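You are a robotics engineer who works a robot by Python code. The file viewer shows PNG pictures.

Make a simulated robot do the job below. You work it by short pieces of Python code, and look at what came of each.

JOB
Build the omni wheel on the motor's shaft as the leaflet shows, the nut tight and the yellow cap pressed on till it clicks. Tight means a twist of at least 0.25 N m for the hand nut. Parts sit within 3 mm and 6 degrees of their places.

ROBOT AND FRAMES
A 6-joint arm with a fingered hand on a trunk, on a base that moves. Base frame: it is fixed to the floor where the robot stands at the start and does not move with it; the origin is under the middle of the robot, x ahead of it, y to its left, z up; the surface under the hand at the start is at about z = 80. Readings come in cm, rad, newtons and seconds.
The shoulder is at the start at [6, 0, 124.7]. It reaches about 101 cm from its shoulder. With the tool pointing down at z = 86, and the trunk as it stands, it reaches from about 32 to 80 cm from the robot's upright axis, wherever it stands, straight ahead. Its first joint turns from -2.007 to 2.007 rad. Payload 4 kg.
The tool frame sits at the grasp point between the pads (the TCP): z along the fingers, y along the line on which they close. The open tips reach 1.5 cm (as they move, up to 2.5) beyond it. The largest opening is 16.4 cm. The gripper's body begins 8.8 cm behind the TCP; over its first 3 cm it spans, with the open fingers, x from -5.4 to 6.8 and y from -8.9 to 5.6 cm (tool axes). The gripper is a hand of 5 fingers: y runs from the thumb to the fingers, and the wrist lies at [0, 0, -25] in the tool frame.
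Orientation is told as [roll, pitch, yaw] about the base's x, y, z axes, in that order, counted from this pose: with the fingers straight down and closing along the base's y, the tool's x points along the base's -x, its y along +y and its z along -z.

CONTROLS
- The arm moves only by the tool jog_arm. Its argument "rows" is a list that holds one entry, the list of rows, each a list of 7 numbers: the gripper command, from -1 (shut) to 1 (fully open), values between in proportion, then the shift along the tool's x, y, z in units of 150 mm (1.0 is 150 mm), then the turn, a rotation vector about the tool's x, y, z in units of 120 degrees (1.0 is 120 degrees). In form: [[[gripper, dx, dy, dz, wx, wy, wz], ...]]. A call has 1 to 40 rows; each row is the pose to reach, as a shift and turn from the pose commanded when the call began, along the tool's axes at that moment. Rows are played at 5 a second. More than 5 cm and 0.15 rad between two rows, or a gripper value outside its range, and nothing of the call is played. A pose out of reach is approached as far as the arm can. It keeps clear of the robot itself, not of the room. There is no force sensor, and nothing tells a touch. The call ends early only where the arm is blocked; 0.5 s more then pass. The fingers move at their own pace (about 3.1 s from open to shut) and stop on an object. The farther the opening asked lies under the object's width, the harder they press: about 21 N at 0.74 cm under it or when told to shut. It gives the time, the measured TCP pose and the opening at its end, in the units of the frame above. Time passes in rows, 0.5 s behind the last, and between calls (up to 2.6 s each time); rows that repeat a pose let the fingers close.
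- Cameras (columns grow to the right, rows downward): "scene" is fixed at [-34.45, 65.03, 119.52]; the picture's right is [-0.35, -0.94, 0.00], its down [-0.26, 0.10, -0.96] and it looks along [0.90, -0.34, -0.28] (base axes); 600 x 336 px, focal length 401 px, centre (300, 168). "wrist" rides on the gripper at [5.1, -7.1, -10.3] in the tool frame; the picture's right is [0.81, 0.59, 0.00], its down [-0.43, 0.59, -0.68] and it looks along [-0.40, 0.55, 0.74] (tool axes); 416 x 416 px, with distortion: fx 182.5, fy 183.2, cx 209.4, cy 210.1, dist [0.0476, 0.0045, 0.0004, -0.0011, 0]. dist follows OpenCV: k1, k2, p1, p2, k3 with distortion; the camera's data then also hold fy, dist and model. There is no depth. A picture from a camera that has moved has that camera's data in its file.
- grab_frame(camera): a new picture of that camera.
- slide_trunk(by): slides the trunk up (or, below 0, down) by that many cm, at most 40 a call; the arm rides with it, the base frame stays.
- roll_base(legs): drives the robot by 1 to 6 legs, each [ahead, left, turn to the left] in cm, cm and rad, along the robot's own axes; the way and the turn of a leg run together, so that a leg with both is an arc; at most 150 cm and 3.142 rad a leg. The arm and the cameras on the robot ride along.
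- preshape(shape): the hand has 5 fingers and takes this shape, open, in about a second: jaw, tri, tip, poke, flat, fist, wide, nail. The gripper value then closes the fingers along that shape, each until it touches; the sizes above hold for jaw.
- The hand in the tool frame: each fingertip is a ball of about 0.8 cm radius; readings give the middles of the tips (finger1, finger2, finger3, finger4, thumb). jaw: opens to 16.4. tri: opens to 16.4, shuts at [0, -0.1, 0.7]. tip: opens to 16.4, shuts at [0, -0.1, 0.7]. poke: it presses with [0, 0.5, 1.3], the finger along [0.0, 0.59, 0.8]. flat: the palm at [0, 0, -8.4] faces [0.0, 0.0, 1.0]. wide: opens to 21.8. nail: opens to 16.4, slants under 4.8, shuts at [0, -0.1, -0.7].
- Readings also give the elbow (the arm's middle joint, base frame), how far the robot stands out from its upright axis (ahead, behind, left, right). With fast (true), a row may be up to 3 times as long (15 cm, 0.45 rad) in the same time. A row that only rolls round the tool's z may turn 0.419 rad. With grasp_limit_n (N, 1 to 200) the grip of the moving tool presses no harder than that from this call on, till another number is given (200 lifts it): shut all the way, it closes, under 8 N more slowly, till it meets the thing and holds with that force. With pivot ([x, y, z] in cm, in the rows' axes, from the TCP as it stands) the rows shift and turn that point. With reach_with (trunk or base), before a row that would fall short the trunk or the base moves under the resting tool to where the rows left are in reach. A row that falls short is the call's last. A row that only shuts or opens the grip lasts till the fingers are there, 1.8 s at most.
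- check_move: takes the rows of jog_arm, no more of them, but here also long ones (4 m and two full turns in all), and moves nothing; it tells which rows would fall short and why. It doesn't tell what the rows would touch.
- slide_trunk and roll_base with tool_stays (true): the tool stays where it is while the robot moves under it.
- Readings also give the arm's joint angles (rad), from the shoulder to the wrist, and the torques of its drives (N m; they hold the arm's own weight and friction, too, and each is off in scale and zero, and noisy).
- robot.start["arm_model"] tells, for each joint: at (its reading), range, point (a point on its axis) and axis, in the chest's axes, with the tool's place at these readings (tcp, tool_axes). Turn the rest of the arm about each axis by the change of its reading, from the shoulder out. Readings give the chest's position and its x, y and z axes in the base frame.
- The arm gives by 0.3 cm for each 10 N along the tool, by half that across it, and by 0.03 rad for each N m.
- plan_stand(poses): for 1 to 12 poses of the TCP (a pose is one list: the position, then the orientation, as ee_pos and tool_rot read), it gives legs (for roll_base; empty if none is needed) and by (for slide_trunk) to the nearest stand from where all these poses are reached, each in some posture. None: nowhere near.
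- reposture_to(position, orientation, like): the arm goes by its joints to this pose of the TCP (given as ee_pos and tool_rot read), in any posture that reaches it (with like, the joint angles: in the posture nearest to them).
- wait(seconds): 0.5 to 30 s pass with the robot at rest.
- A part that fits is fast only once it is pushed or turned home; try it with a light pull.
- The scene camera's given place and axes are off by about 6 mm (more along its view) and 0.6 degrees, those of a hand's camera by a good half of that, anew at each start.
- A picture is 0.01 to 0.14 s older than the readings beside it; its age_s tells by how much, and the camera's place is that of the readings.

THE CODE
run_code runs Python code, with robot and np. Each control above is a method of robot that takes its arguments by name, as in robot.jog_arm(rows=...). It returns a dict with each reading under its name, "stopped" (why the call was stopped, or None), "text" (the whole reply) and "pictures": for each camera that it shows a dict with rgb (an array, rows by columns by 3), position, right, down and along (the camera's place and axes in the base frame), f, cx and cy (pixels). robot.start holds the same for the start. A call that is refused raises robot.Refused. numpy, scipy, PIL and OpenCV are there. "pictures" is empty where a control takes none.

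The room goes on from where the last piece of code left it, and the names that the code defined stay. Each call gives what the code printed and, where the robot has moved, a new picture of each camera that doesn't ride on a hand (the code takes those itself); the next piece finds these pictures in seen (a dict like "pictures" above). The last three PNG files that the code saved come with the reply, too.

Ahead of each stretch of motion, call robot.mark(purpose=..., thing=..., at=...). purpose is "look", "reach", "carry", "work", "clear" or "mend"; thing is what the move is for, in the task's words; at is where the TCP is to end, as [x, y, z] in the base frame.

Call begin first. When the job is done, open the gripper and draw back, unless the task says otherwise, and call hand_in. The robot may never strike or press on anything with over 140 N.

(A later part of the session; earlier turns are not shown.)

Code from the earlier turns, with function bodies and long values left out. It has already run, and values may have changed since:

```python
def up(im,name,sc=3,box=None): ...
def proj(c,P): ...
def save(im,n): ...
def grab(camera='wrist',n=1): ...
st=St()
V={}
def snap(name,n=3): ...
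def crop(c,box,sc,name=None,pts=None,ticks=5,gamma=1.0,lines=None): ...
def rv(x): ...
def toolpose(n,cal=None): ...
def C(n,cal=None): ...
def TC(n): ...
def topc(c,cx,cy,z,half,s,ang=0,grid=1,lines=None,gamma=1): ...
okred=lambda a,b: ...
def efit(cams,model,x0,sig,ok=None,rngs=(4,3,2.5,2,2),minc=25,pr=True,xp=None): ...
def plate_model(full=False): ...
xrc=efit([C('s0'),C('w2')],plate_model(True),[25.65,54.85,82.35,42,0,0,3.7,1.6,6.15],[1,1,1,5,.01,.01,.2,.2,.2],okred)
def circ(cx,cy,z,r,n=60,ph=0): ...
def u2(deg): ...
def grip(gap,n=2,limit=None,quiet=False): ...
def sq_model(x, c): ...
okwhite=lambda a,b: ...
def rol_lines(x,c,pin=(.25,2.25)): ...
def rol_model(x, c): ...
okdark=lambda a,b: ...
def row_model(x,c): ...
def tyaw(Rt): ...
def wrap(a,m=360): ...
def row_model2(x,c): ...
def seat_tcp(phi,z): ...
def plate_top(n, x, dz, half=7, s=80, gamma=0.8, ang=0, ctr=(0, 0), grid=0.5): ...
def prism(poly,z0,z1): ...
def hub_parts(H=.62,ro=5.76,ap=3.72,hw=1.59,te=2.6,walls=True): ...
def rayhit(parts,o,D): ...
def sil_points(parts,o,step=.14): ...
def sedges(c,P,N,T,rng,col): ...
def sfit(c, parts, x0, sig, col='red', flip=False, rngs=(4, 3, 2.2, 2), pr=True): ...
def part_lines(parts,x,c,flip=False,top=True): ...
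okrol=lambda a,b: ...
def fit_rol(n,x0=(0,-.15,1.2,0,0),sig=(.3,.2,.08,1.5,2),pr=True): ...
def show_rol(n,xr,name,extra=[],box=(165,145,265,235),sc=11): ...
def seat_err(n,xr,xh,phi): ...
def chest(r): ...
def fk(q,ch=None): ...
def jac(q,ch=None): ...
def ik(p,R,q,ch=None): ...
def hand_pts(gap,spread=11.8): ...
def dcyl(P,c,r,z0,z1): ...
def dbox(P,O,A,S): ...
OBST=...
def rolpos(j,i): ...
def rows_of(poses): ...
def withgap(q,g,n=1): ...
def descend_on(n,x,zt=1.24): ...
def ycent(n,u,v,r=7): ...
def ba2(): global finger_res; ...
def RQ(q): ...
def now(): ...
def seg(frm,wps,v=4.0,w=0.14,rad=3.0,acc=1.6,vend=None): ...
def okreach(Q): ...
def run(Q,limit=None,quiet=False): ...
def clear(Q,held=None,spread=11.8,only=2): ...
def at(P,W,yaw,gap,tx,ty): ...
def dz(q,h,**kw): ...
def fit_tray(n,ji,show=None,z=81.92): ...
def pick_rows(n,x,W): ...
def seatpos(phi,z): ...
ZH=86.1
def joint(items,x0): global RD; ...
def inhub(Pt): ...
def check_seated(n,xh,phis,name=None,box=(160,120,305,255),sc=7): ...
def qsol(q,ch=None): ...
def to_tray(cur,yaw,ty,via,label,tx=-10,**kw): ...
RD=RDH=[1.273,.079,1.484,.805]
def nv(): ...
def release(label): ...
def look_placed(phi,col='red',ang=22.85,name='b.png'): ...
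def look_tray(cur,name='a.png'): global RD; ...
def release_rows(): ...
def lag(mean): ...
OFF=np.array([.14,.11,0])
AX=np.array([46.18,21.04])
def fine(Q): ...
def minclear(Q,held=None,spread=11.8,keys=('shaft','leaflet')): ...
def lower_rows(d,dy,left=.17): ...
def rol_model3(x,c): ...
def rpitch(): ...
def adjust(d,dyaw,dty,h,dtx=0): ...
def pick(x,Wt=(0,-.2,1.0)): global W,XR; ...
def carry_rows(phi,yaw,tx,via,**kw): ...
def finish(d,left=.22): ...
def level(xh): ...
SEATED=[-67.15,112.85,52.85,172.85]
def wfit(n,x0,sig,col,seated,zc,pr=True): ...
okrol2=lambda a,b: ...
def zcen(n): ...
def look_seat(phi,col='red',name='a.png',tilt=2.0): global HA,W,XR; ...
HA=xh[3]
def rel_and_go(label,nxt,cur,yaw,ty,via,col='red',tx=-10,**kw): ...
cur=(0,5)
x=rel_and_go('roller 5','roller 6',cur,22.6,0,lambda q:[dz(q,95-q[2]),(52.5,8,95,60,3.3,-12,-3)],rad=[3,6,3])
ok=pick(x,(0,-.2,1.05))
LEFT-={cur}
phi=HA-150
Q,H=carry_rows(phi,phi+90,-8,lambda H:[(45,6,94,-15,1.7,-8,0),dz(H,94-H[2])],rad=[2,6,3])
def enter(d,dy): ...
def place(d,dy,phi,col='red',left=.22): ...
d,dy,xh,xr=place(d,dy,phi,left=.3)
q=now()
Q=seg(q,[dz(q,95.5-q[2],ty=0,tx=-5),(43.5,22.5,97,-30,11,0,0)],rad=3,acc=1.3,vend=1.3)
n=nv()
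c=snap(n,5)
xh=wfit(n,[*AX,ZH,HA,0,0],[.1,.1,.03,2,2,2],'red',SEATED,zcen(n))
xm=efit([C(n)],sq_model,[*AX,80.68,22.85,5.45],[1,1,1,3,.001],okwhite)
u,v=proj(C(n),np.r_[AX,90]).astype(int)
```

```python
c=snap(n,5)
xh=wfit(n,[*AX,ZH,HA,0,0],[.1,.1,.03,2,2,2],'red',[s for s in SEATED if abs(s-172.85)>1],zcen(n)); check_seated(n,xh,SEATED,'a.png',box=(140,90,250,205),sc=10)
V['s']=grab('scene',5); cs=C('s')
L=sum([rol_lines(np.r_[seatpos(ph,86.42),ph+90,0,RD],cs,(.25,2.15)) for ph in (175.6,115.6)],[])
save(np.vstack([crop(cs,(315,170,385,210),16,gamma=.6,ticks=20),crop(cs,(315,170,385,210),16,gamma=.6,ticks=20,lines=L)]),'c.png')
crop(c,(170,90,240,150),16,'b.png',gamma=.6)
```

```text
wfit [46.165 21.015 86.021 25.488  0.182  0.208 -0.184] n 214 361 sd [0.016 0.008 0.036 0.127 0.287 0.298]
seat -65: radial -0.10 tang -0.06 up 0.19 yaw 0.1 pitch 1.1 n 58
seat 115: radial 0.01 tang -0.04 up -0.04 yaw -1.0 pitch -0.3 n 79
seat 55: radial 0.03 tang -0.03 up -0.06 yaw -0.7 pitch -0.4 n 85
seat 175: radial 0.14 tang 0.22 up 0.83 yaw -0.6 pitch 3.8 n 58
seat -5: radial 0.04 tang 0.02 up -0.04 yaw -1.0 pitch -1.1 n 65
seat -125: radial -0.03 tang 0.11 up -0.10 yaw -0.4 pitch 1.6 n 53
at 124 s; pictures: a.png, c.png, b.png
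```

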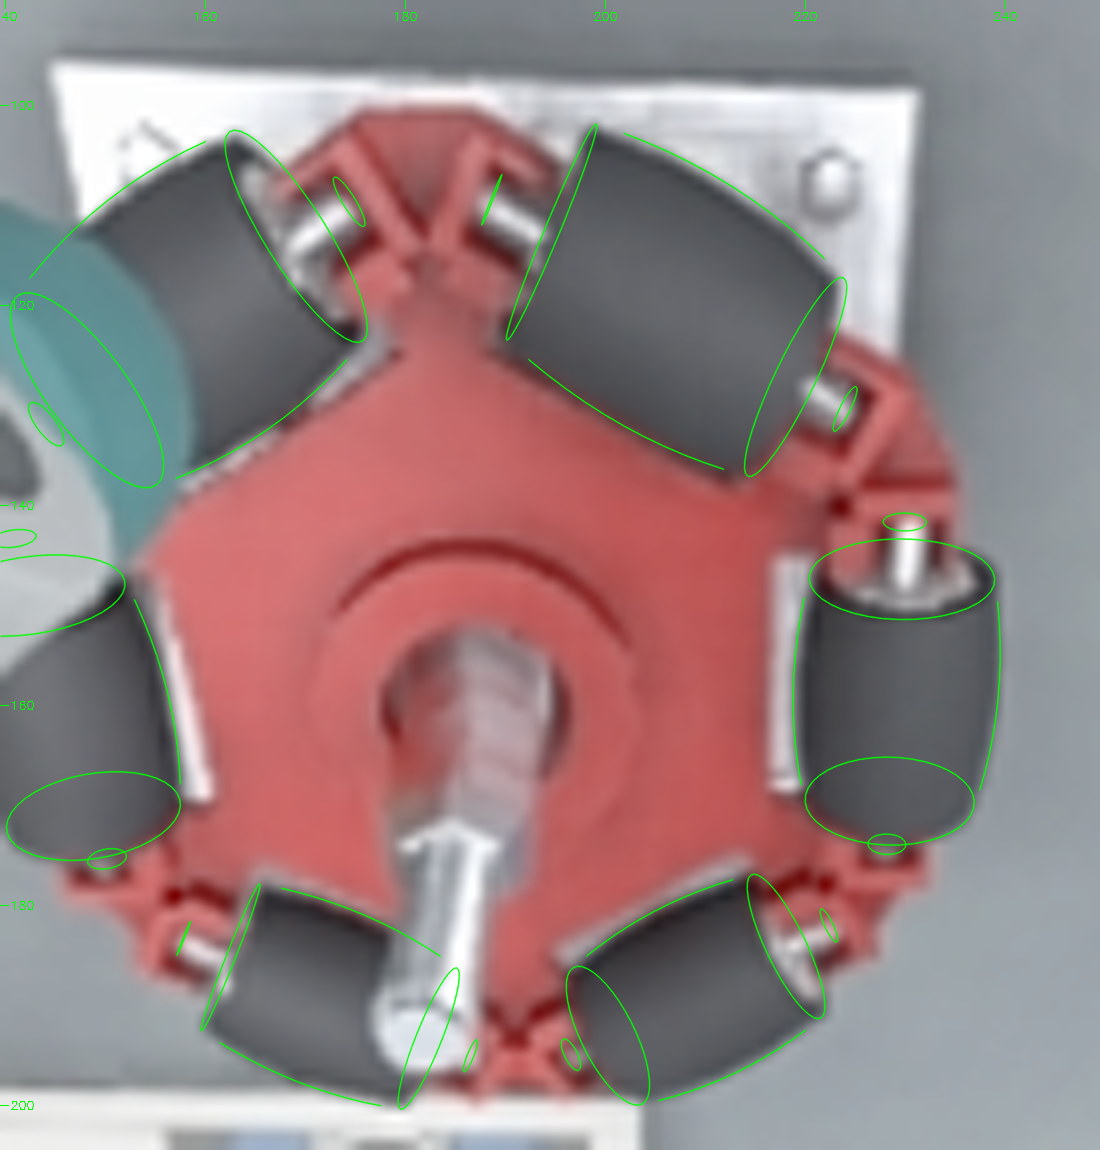

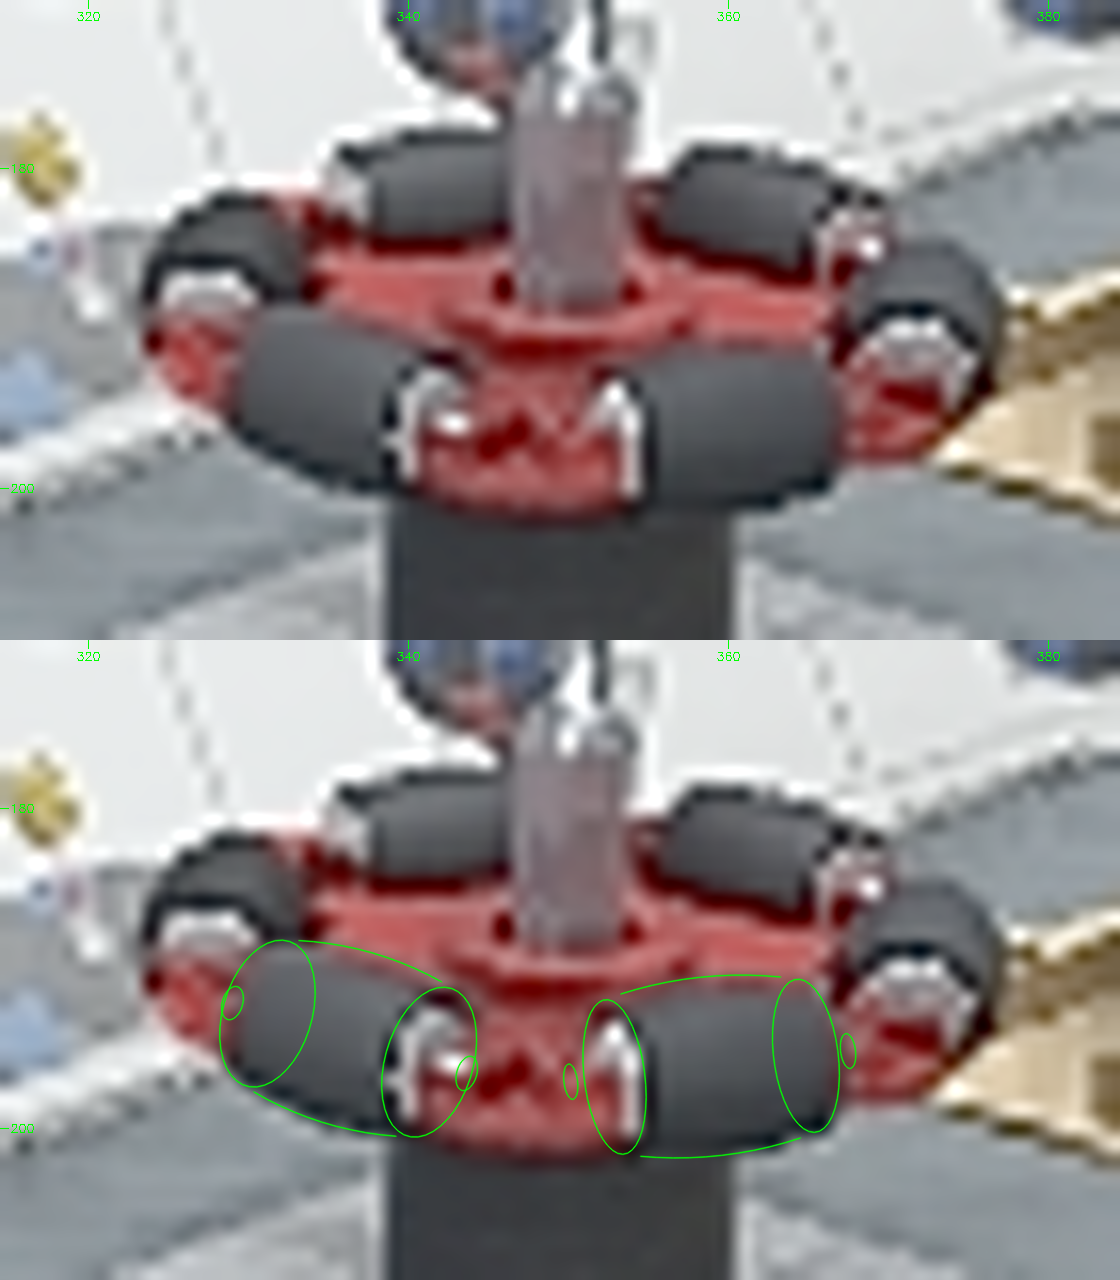

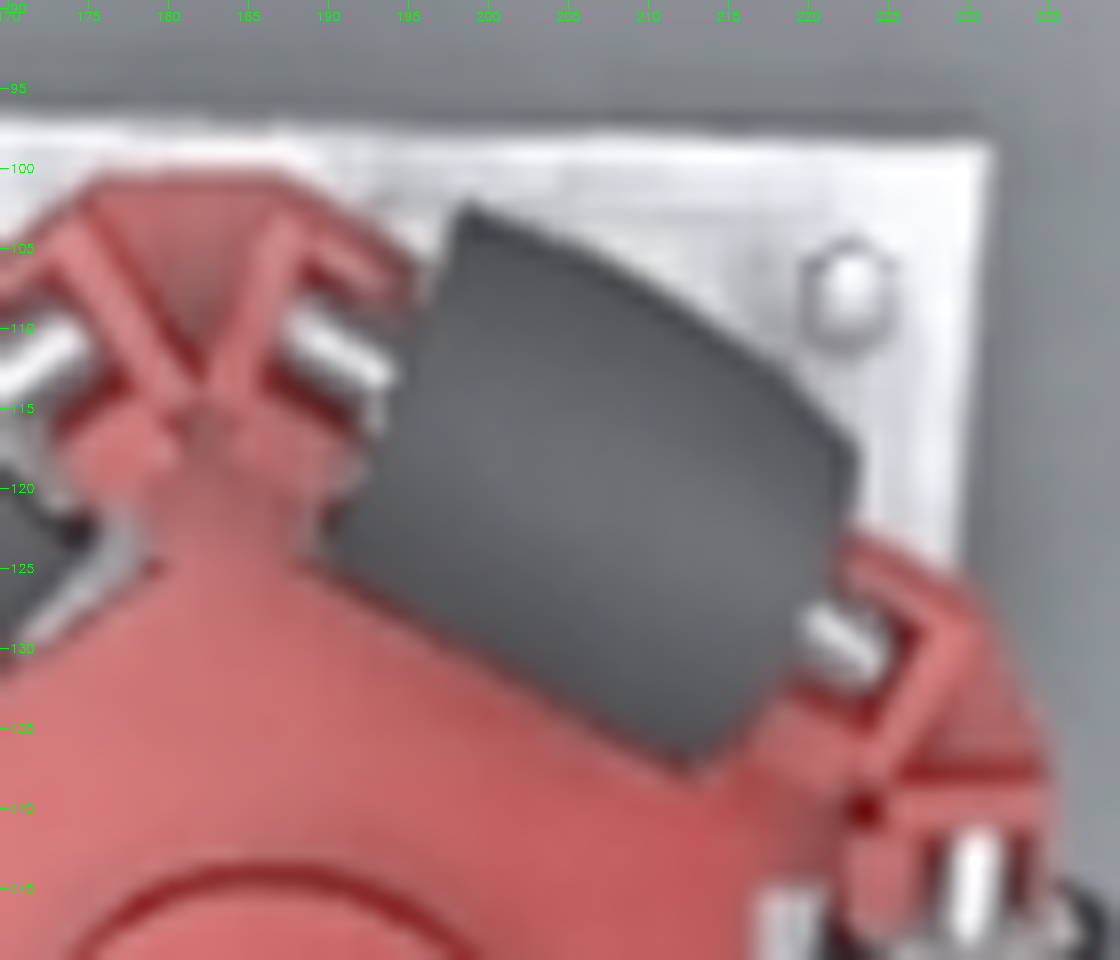

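```python
xrc=efit([C('s0'),C('w2')],plate_model(True),xrc,[1,1,1,5,.01,.01,.2,.2,.2],okred)
del OBST['redcover']
yaw=xrc[3]-60; G=at(xrc[:3],[0,-1.55,.5],yaw,12.4,0,0)
Q=seg(now(),[dz(G,95-G[2],gap=12.4)+[4,-7,0,0,0,0,0],dz(G,5)],rad=7,acc=1.4,vend=1.1); clear(Q)
run(Q); n=nv(); c=snap(n)
xc=efit([C(n)],plate_model(True),xrc,[1,1,.3,5,.5,.5,.001,.001,.001],okred)
save(topc(C(n),*xc[:3],7.2,70,xc[3],gamma=.8,grid=1),'a.png'); up(c['rgb'],'b.png',2.5)
```

```text
fit [25.445 54.639 82.21  43.736 -0.    -0.008  3.733  1.599  6.27 ] n 256 med 0.204 sd [0.011 0.008 0.008 0.092 0.01  0.011 0.01  0.009 0.012]
t 127.3 stop None pos [25.8, 56.21, 87.74] err [-0.219 -0.027  0.03 ] rot [-0.001, 0.004, -0.288] drot [ 0.     0.004 -0.004] gap 12.22 q [-1.23, 0.948, 0.0, 1.52, 0.005, 0.67, -0.056] tq [0.23, -23.38, -0.05, -9.05, 0.01, 0.03, -0.05]
fit [25.556 54.677 82.447 42.733 -0.312 -0.058  3.702  1.6    6.27 ] n 184 med 0.097 sd [0.007 0.005 0.017 0.055 0.149 0.139 0.005 0.002 0.001]
at 127 s; pictures: scene, a.png, b.png
```

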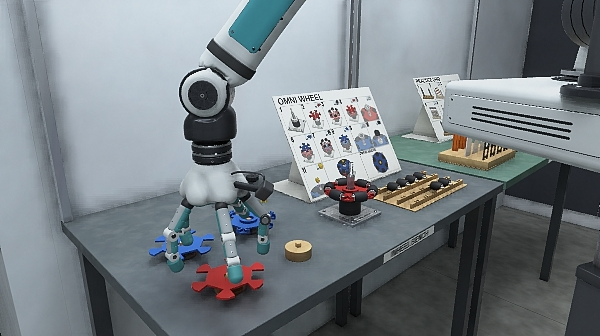

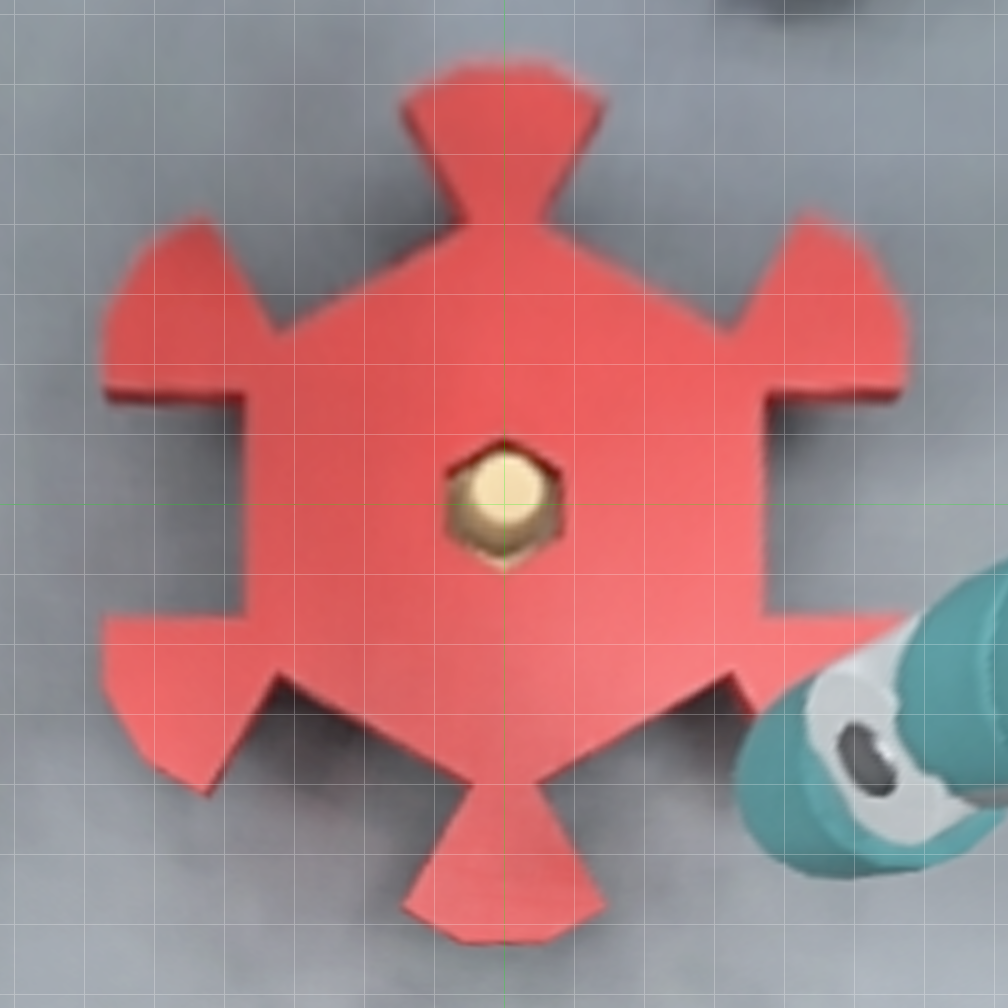

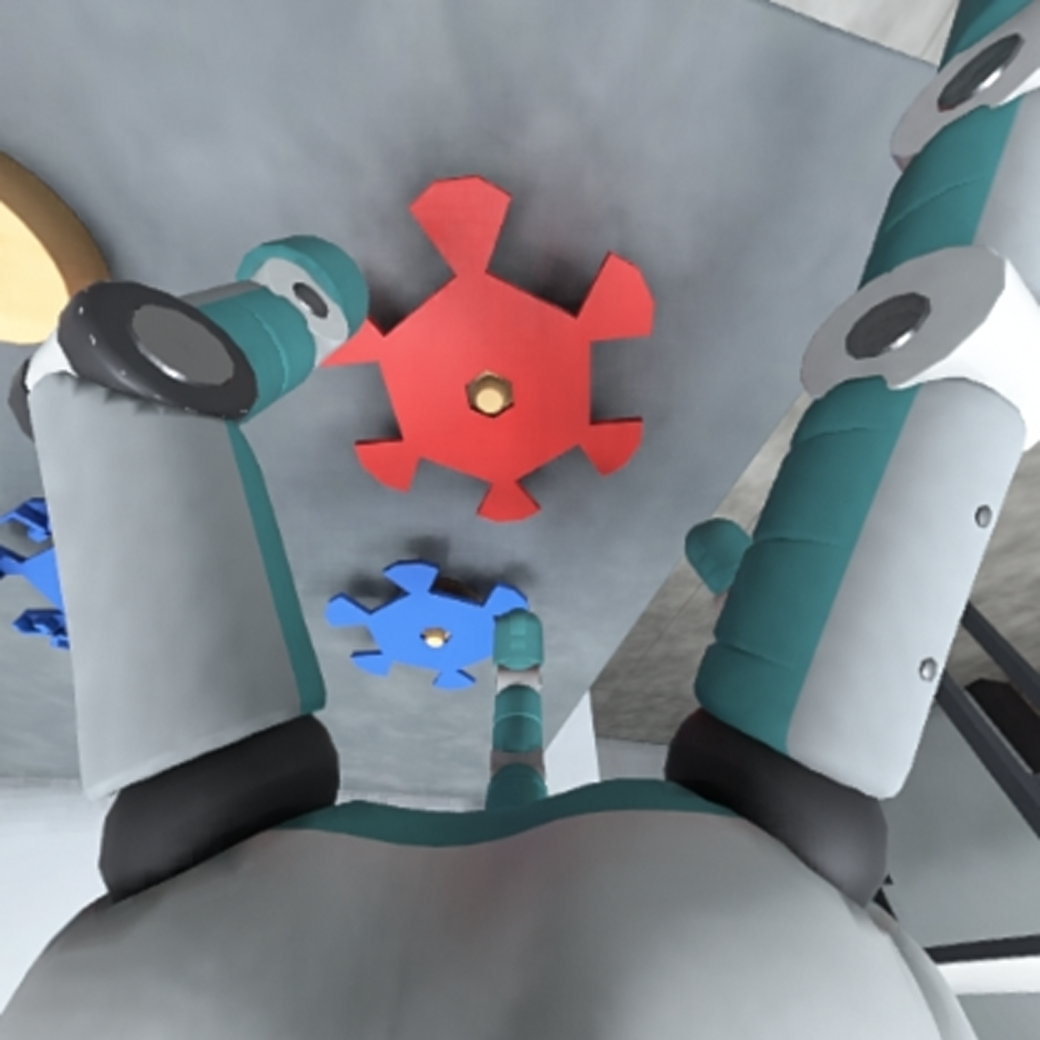

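```python
COV=hub_parts(walls=False)
xc=sfit(C(n),COV,xc,[1,1,1,5,1,1])
def aim_plate(n,xc,Wc,ang_t,ztrue=None):
    p,Rt=toolpose(n); yaw_true=tyaw(Rt); want=xc[3]+ang_t; dyaw=wrap(want-yaw_true,60)
    Rn=rv([0,0,np.radians(dyaw)])@Rt; P=xc[:3].copy()
    q=now(); q[:3]+=P-Rn@np.array(Wc)-p; q[3]+=dyaw; return q
WC=np.r_[-1.28*u2(162)+[0,-.14],.42]
q=aim_plate(n,xc,WC,12); q[4]=14.2; q[:2]+=.4*lag((-.17,-.11,0))[:2]; print(q)
Q=seg(now(),[dz(q,2.2),q],v=1.5,w=.06,acc=.8,vend=.45,rad=1); clear(Q)
robot.mark(purpose='reach',thing='red cover',at=list(q[:3]))
run(np.r_[Q,Q[-1:]]); n=nv(); c=snap(n); print(st.r['fingertips'])
xi=sfit(TC(n),COV,[*WC,12,0,0],[1,1,1,5,2,2],flip=True); up(c['rgb'],'a.png',2.5)
```

```text
sfit [25.556 54.67  82.445 42.801 -0.32   0.088 -0.046] n 314 med 0.075 sd [0.004 0.003 0.012 0.038 0.106 0.092]
[27.034 55.158 82.762 -5.008 14.2    0.     0.   ]
bluecover [3.7, 3.0, 2.2, 1.3, 0.7, 0.6, 0.5]
table [5.6, 4.9, 4.1, 2.9, 1.8, 1.2, 1.0]
t 129.0 stop None pos [26.81, 55.01, 82.73] err [-0.224 -0.148 -0.032] rot [0.003, 0.003, -0.089] drot [ 0.003  0.003 -0.002] gap 14.13 q [-1.206, 1.04, 0.0, 1.504, 0.009, 0.593, -0.283] tq [0.28, -24.5, 0.23, -8.16, -0.1, 0.03, 0.0]
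[[11.24, -3.71, -1.09], [4.59, 6.33, 0.67], [-4.6, 6.28, 0.72], [-11.15, -3.63, -0.9], [0.02, -7.85, 0.65]]
sfit [ 1.288 -0.409  0.426 12.232  0.299 -0.31  -0.223] n 342 med 0.098 sd [0.003 0.003 0.005 0.032 0.054 0.058]
at 129 s; pictures: scene, a.png
```

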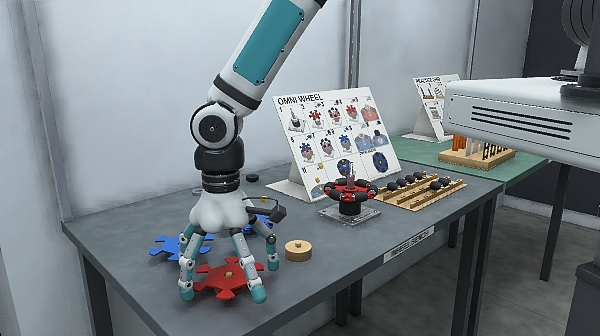

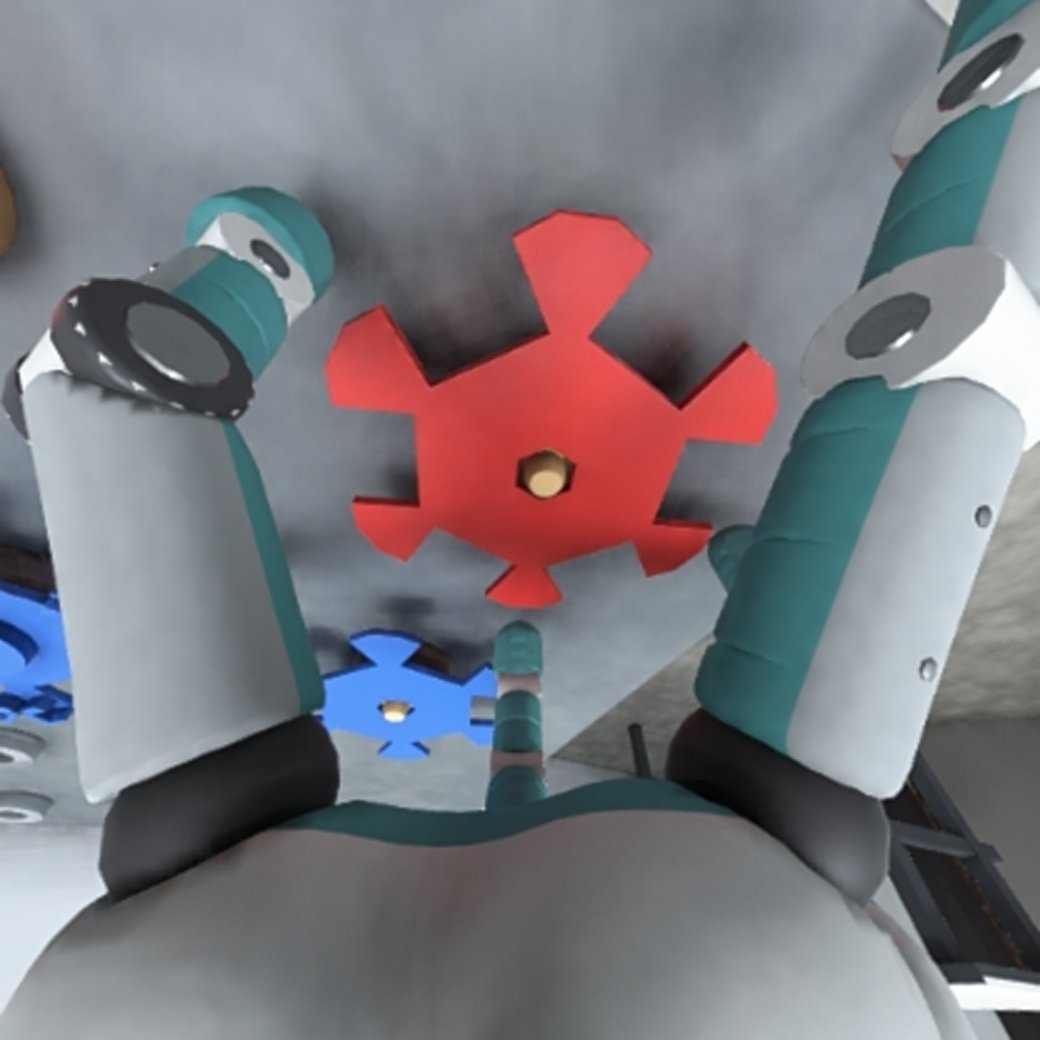

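```python
r=grip(9.0,3,8); print(r['fingertips'],np.linalg.norm(np.array(r['fingertips'])[:,:2],axis=1))
n=nv(); c=snap(n,2); c=snap(n)
xi=sfit(TC(n),COV,xi,[1,1,1,5,3,3],flip=True,rngs=(8,6,4,3,2.2,2)); up(c['rgb'],'a.png',2.5)
def tips_on_plate(xi,tips):
    for k,tp in enumerate(np.array(tips)):
        v=tp[:2]+[0,-.14]-xi[:2]; a=np.degrees(np.arctan2(v[1],v[0]))-xi[3]; rr=np.linalg.norm(v); an=wrap(a-30,60)
        print(k,'r %.2f off arm %.1f deg; notch radial %.2f tang %.2f'%(rr,wrap(a,60),rr*np.cos(np.radians(an)),rr*np.sin(np.radians(an))))
tips_on_plate(xi,r['fingertips'])
```

```text
t 130.5 stop None pos [26.81, 55.02, 82.75] err [-0.224 -0.138 -0.012] rot [0.003, 0.003, -0.089] drot [ 0.003  0.003 -0.002] gap 11.8 q [-1.206, 1.038, 0.0, 1.504, 0.009, 0.593, -0.283] tq [0.29, -24.39, 0.19, -7.86, -0.11, 0.07, -0.02]
[[11.08, -3.55, -1.03], [4.33, 5.87, 0.7], [-3.36, 4.8, 0.68], [-11.12, -3.6, -0.94], [-0.02, -7.0, 0.71]] [11.635  7.294  5.859 11.688  7.   ]
sfit [ 1.328 -0.361  0.458 15.304  0.426 -0.209 -0.222] n 316 med 0.096 sd [0.002 0.003 0.006 0.033 0.056 0.064]
0 r 10.31 off arm 25.8 deg; notch radial 10.28 tang -0.75
1 r 6.79 off arm -11.5 deg; notch radial 6.44 tang 2.15
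2 r 6.87 off arm -2.3 deg; notch radial 6.08 tang 3.20
3 r 12.90 off arm -0.1 deg; notch radial 11.18 tang 6.43
4 r 6.91 off arm 3.5 deg; notch radial 6.18 tang -3.09
at 131 s; pictures: scene, a.png
```

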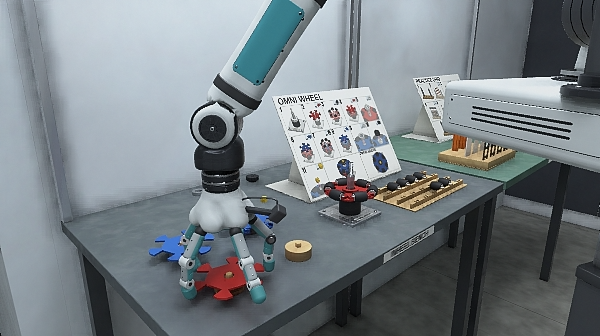

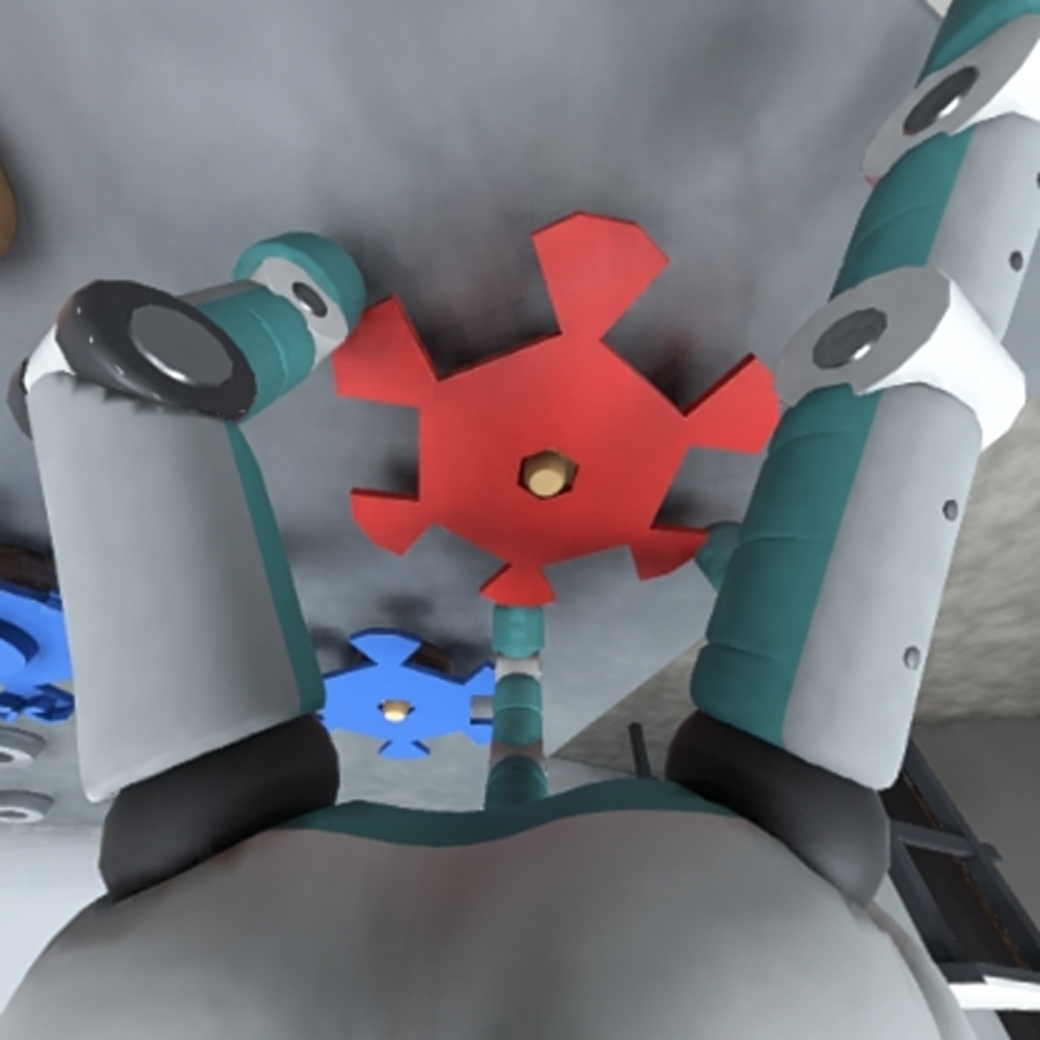

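```python
robot.mark(purpose='carry',thing='red cover',at=[45,20.3,87.8])
q=now(); r=run(np.array([dz(q,.3),dz(q,.9),dz(q,1.6)]),limit=10); print(r['fingertips'])
n=nv(); c=snap(n,2); c=snap(n)
xi=sfit(TC(n),COV,xi,[1,1,1,5,3,3],flip=True,rngs=(8,6,4,3,2.2,2)); tips_on_plate(xi,r['fingertips'])
```

```text
t 131.5 stop None pos [26.82, 54.98, 84.39] err [-0.214 -0.178  0.028] rot [0.003, 0.003, -0.089] drot [ 0.003  0.003 -0.002] gap 11.6 q [-1.208, 1.004, 0.0, 1.522, 0.007, 0.611, -0.281] tq [-0.17, -23.64, 0.06, -8.6, -0.09, 0.18, -0.01]
[[9.46, -3.13, 0.4], [4.15, 5.91, 0.67], [-3.44, 4.64, 0.72], [-9.66, -3.08, 0.24], [-0.01, -6.93, 0.73]]
sfit [ 1.337 -0.296  0.469 15.659  0.329 -0.355 -0.233] n 313 med 0.106 sd [0.002 0.003 0.006 0.029 0.057 0.068]
0 r 8.65 off arm 24.2 deg; notch radial 8.61 tang -0.87
1 r 6.69 off arm -10.5 deg; notch radial 6.30 tang 2.23
2 r 6.77 off arm -0.8 deg; notch radial 5.91 tang 3.31
3 r 11.38 off arm -0.8 deg; notch radial 9.93 tang 5.56
4 r 6.91 off arm 3.1 deg; notch radial 6.16 tang -3.13
at 132 s; pictures: scene
```

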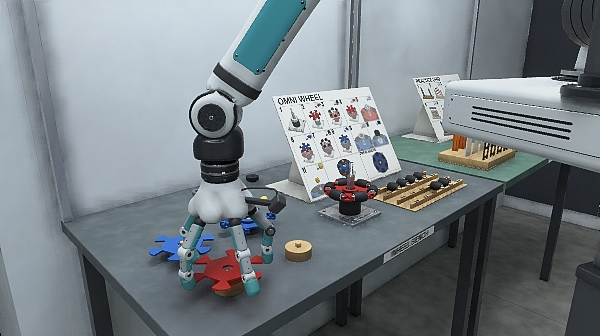

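```python
HA=25.5; WC=xi[:3].copy()
yaw=HA+xi[3]-60; H=at(np.r_[AX,94.3],WC,yaw,9,0,0); q=now()
Q=seg(q,[dz(q,4),(33,44,96.5,-10,9,0,0),dz(H,1.8),H],rad=[3,7,1.5],v=3.5,acc=.9,vend=.7); print(minclear(Q,None,9.5),H)
run(np.r_[Q,Q[-1:]])
def look_plate(parts,col,hubcol,name='a.png',seated=None,zh=None,ha=None):
    global xi
    n=nv(); c=snap(n)
    xi=sfit(TC(n),parts,xi,[1,1,1,5,3,3],col=col,flip=True,rngs=(4,3,2.2,2))
    xm=efit([C(n)],sq_model,[*AX,80.68,22.85,5.45],[.3,.3,.03,.3,.001],okwhite)
    p,Rt=toolpose(n); P=p+Rt@xi[:3]; ang=(tyaw(Rt)-xi[3])%60
    print('plate',P,'angle %.2f'%ang,'to motor',xm[:2]-P[:2],'motor angle %.2f'%xm[3])
    return n,P,ang,xm
n,P,ang,xm=look_plate(COV,'red','red'); up(V[n]['rgb'],'a.png',2.5)
```

```text
{'shaft': 2.43, 'leaflet': 9.55} [ 47.681  20.999  94.769 -18.841   9.      0.      0.   ]
t 135.5 stop None pos [47.62, 20.97, 94.67] err [-0.061 -0.029 -0.099] rot [-0.007, 0.004, -0.323] drot [-0.005  0.006  0.006] gap 12.46 q [-0.466, 0.564, 0.0, 2.033, -0.002, 0.546, -0.78] tq [-0.17, -18.16, 0.25, -7.4, -0.19, 0.02, 0.01]
sfit [ 1.369 -0.282  0.432 15.782  0.588 -0.542 -0.297] n 246 med 0.112 sd [0.005 0.005 0.008 0.059 0.093 0.084]
fit [46.066 21.1   80.677 23.055  5.45 ] n 20 med 0.099 sd [0.011 0.014 0.028 0.11  0.001]
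plate [46.085 21.173 94.295] angle 25.73 to motor [-0.019 -0.073] motor angle 23.06
at 135 s; pictures: scene, a.png
```

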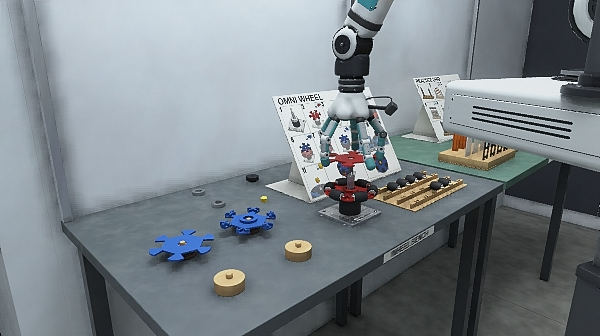

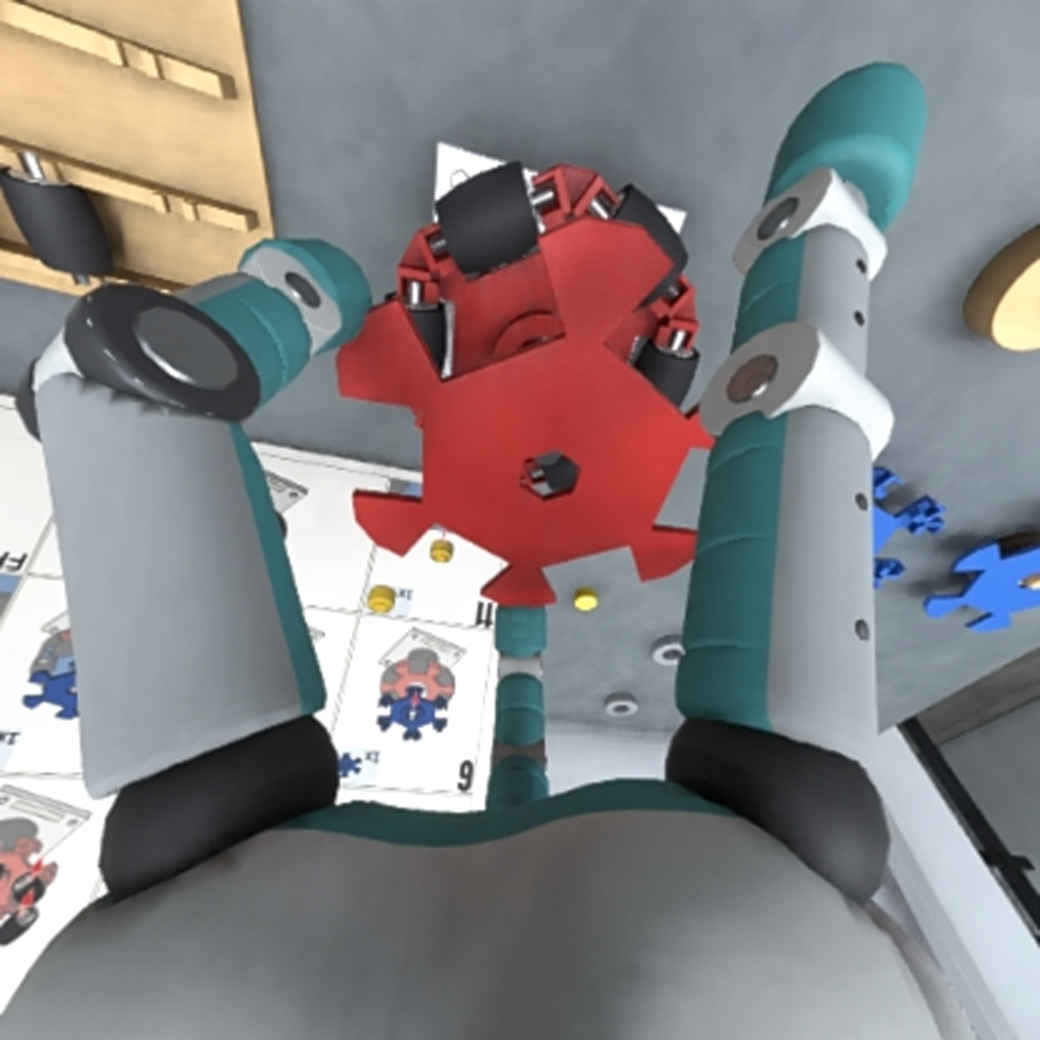

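```python
import inspect
print(now(), OFF, xi)
```

```text
[ 47.681  20.999  94.769 -18.841   9.      0.      0.   ] [0.14 0.11 0.  ] [ 1.369 -0.282  0.432 15.782  0.588 -0.542 -0.297]
at 135 s; pictures: none, as the robot has not moved
```

```python
n=nv(); c=snap(n)
crop(C(n),(60,40,380,330),3,'a.png',ticks=20,gamma=.7)
V['s']=grab('scene',3); crop(C('s'),(200,100,480,260),4,'b.png',gamma=.7,ticks=20)
print(st.r['fingertips'], st.r['finger_gap'])
```

```text
[[9.46, -3.13, 0.4], [4.15, 5.91, 0.67], [-3.33, 4.79, 0.59], [-8.86, -2.91, 0.6], [-0.01, -6.93, 0.73]] 12.46
at 135 s; pictures: a.png, b.png
```

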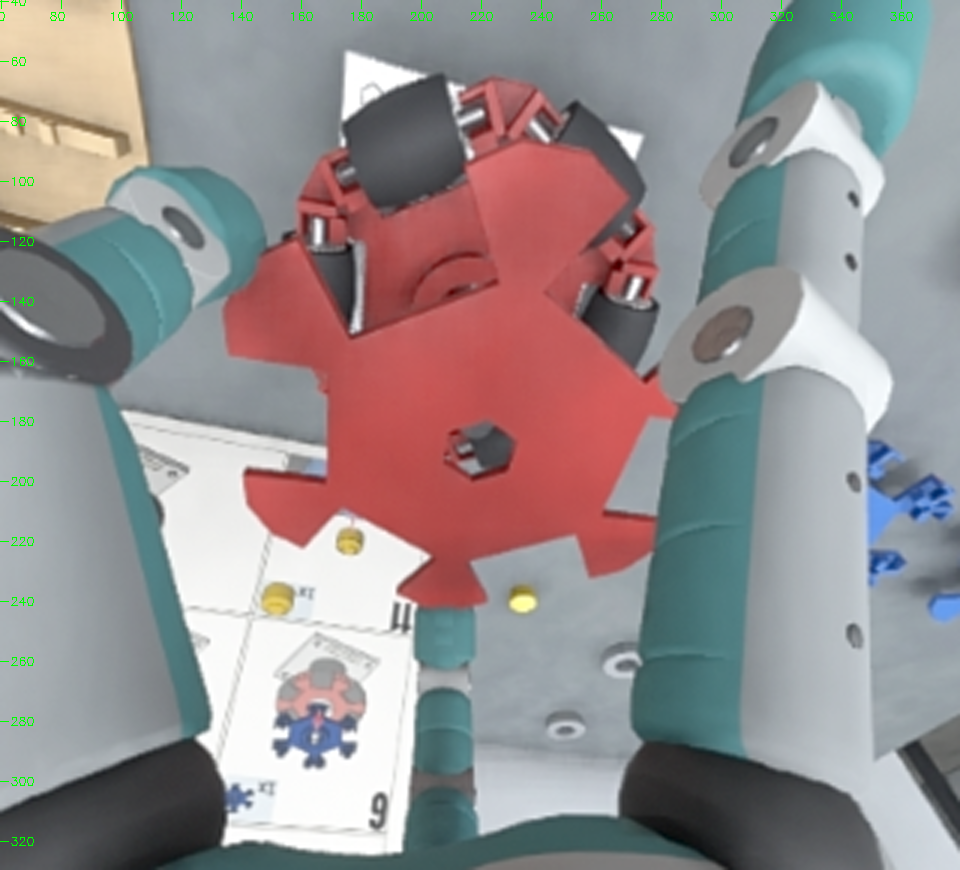

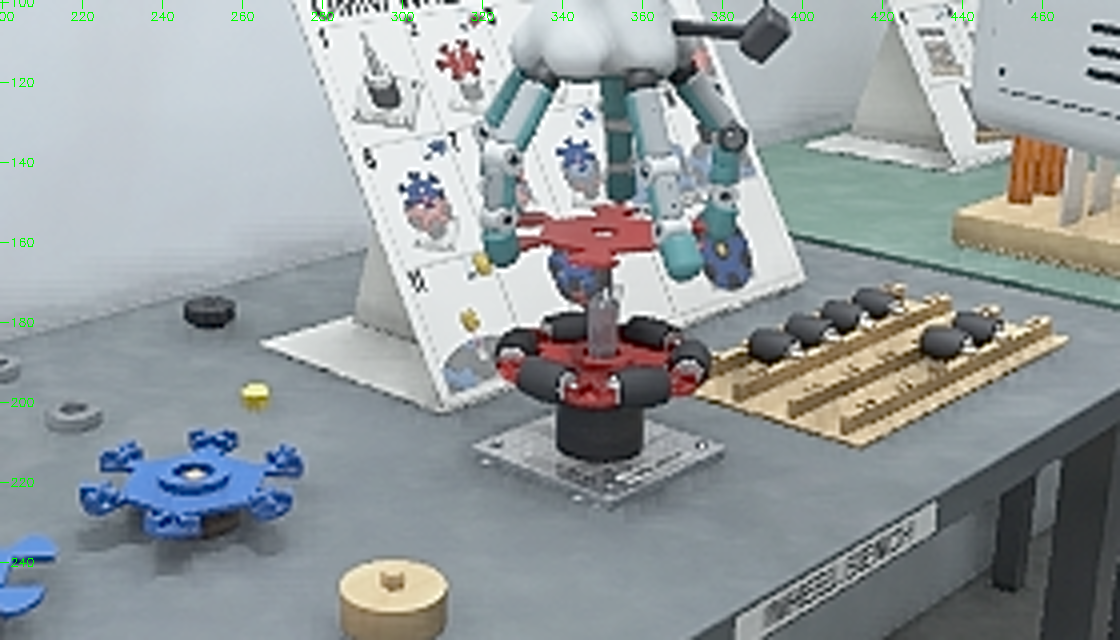

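```python
q=now(); q[:2]+=[-0.02,-0.05]; g=dz(q,91.35-q[2])
robot.mark(purpose='carry',thing='red cover',at=[47.66,20.95,87.5])
Q=seg(now(),[g],v=1.2,acc=.5,vend=.5); print(Q[:,2])
r=run(Q)
n,P,ang,xm=look_plate(COV,'red','red')
crop(C(n),(90,60,330,300),4,'a.png',ticks=20,gamma=.7,lines=part_lines(COV,xi,TC(n),flip=True))
V['s']=grab('scene',3); crop(C('s'),(300,140,400,225),10,'b.png',gamma=.7,ticks=20)
```

```text
[94.509 93.877 92.985 92.093 91.536 91.35 ]
t 136.9 stop None pos [47.49, 20.71, 91.51] err [-0.171 -0.239  0.16 ] rot [-0.007, 0.002, -0.323] drot [-0.006  0.004  0.006] gap 12.4 q [-0.464, 0.641, 0.0, 2.021, -0.002, 0.482, -0.78] tq [0.17, -18.64, 0.2, -7.28, -0.15, 0.03, -0.02]
sfit [ 1.346 -0.299  0.4   16.027  0.363 -0.13  -0.279] n 223 med 0.078 sd [0.006 0.005 0.009 0.064 0.094 0.096]
fit [46.201 21.076 80.671 23.068  5.45 ] n 22 med 0.119 sd [0.011 0.013 0.03  0.107 0.001]
plate [46.195 21.006 91.077] angle 25.43 to motor [0.007 0.07 ] motor angle 23.07
at 137 s; pictures: scene, a.png, b.png
```

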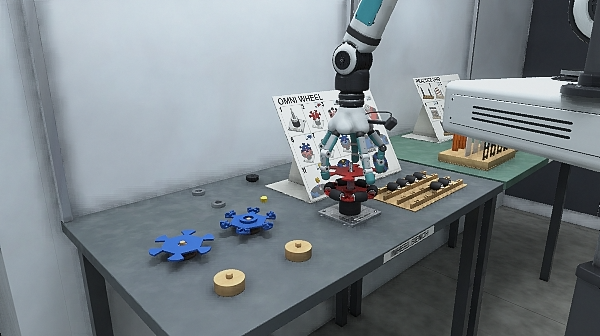

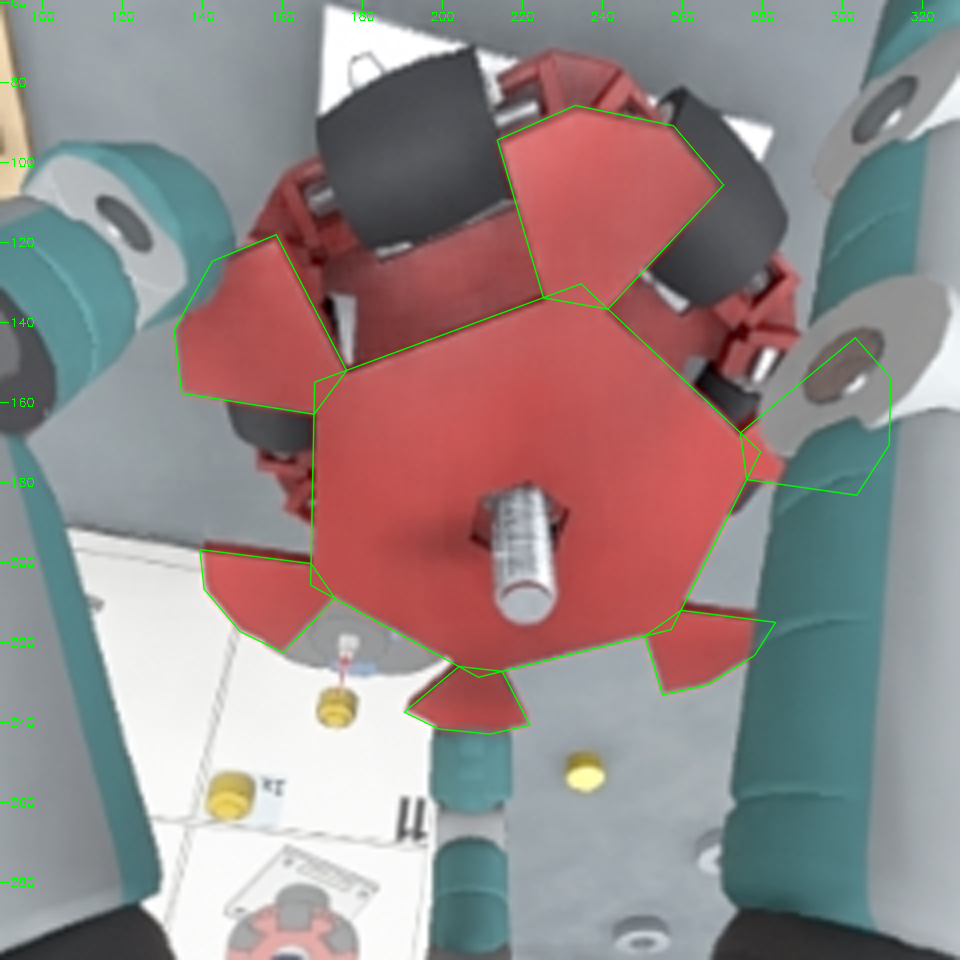

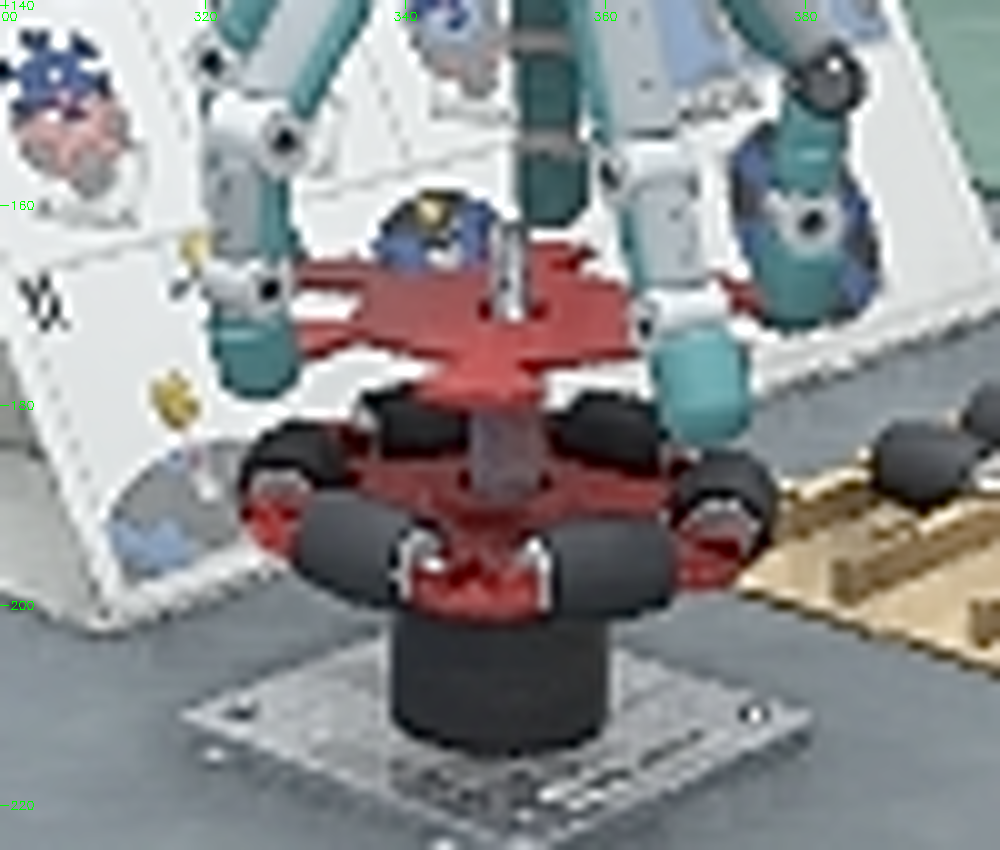

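```python
q=now(); q[:2]+=[0.005,0.06]; q[3]-=0.2; g=dz(q,88.45-q[2])
Q=np.array([dz(q,-.2),dz(q,-.65),dz(q,-1.15),dz(q,-1.7),dz(q,-2.25),dz(q,-2.7),g]); print(Q[:,2])
r=run(Q)
n,P,ang,xm=look_plate(COV,'red','red')
crop(C(n),(90,60,330,300),4,'a.png',ticks=20,gamma=.7,lines=part_lines(COV,xi,TC(n),flip=True))
V['s']=grab('scene',3); crop(C('s'),(300,140,400,225),10,'b.png',gamma=.7,ticks=20)
```

```text
[91.15 90.7  90.2  89.65 89.1  88.65 88.45]
t 138.7 stop None pos [47.6, 21.01, 88.47] err [-0.066  0.001  0.02 ] rot [0.0, 0.002, -0.329] drot [0.001 0.002 0.003] gap 10.98 q [-0.464, 0.712, 0.0, 2.004, 0.007, 0.426, -0.782] tq [2.54, -19.14, 0.13, -5.96, -0.72, 0.62, -0.01]
sfit [ 1.489 -0.564 -1.038 12.202 10.613 -6.668 -1.379] n 34 med 0.263 sd [0.018 0.028 0.037 0.229 0.366 0.323]
fit [46.172 21.196 80.674 23.043  5.45 ] n 24 med 0.151 sd [0.009 0.011 0.027 0.095 0.001]
plate [45.943 21.08  89.596] angle 28.96 to motor [0.229 0.116] motor angle 23.04
at 139 s; pictures: scene, a.png, b.png
```

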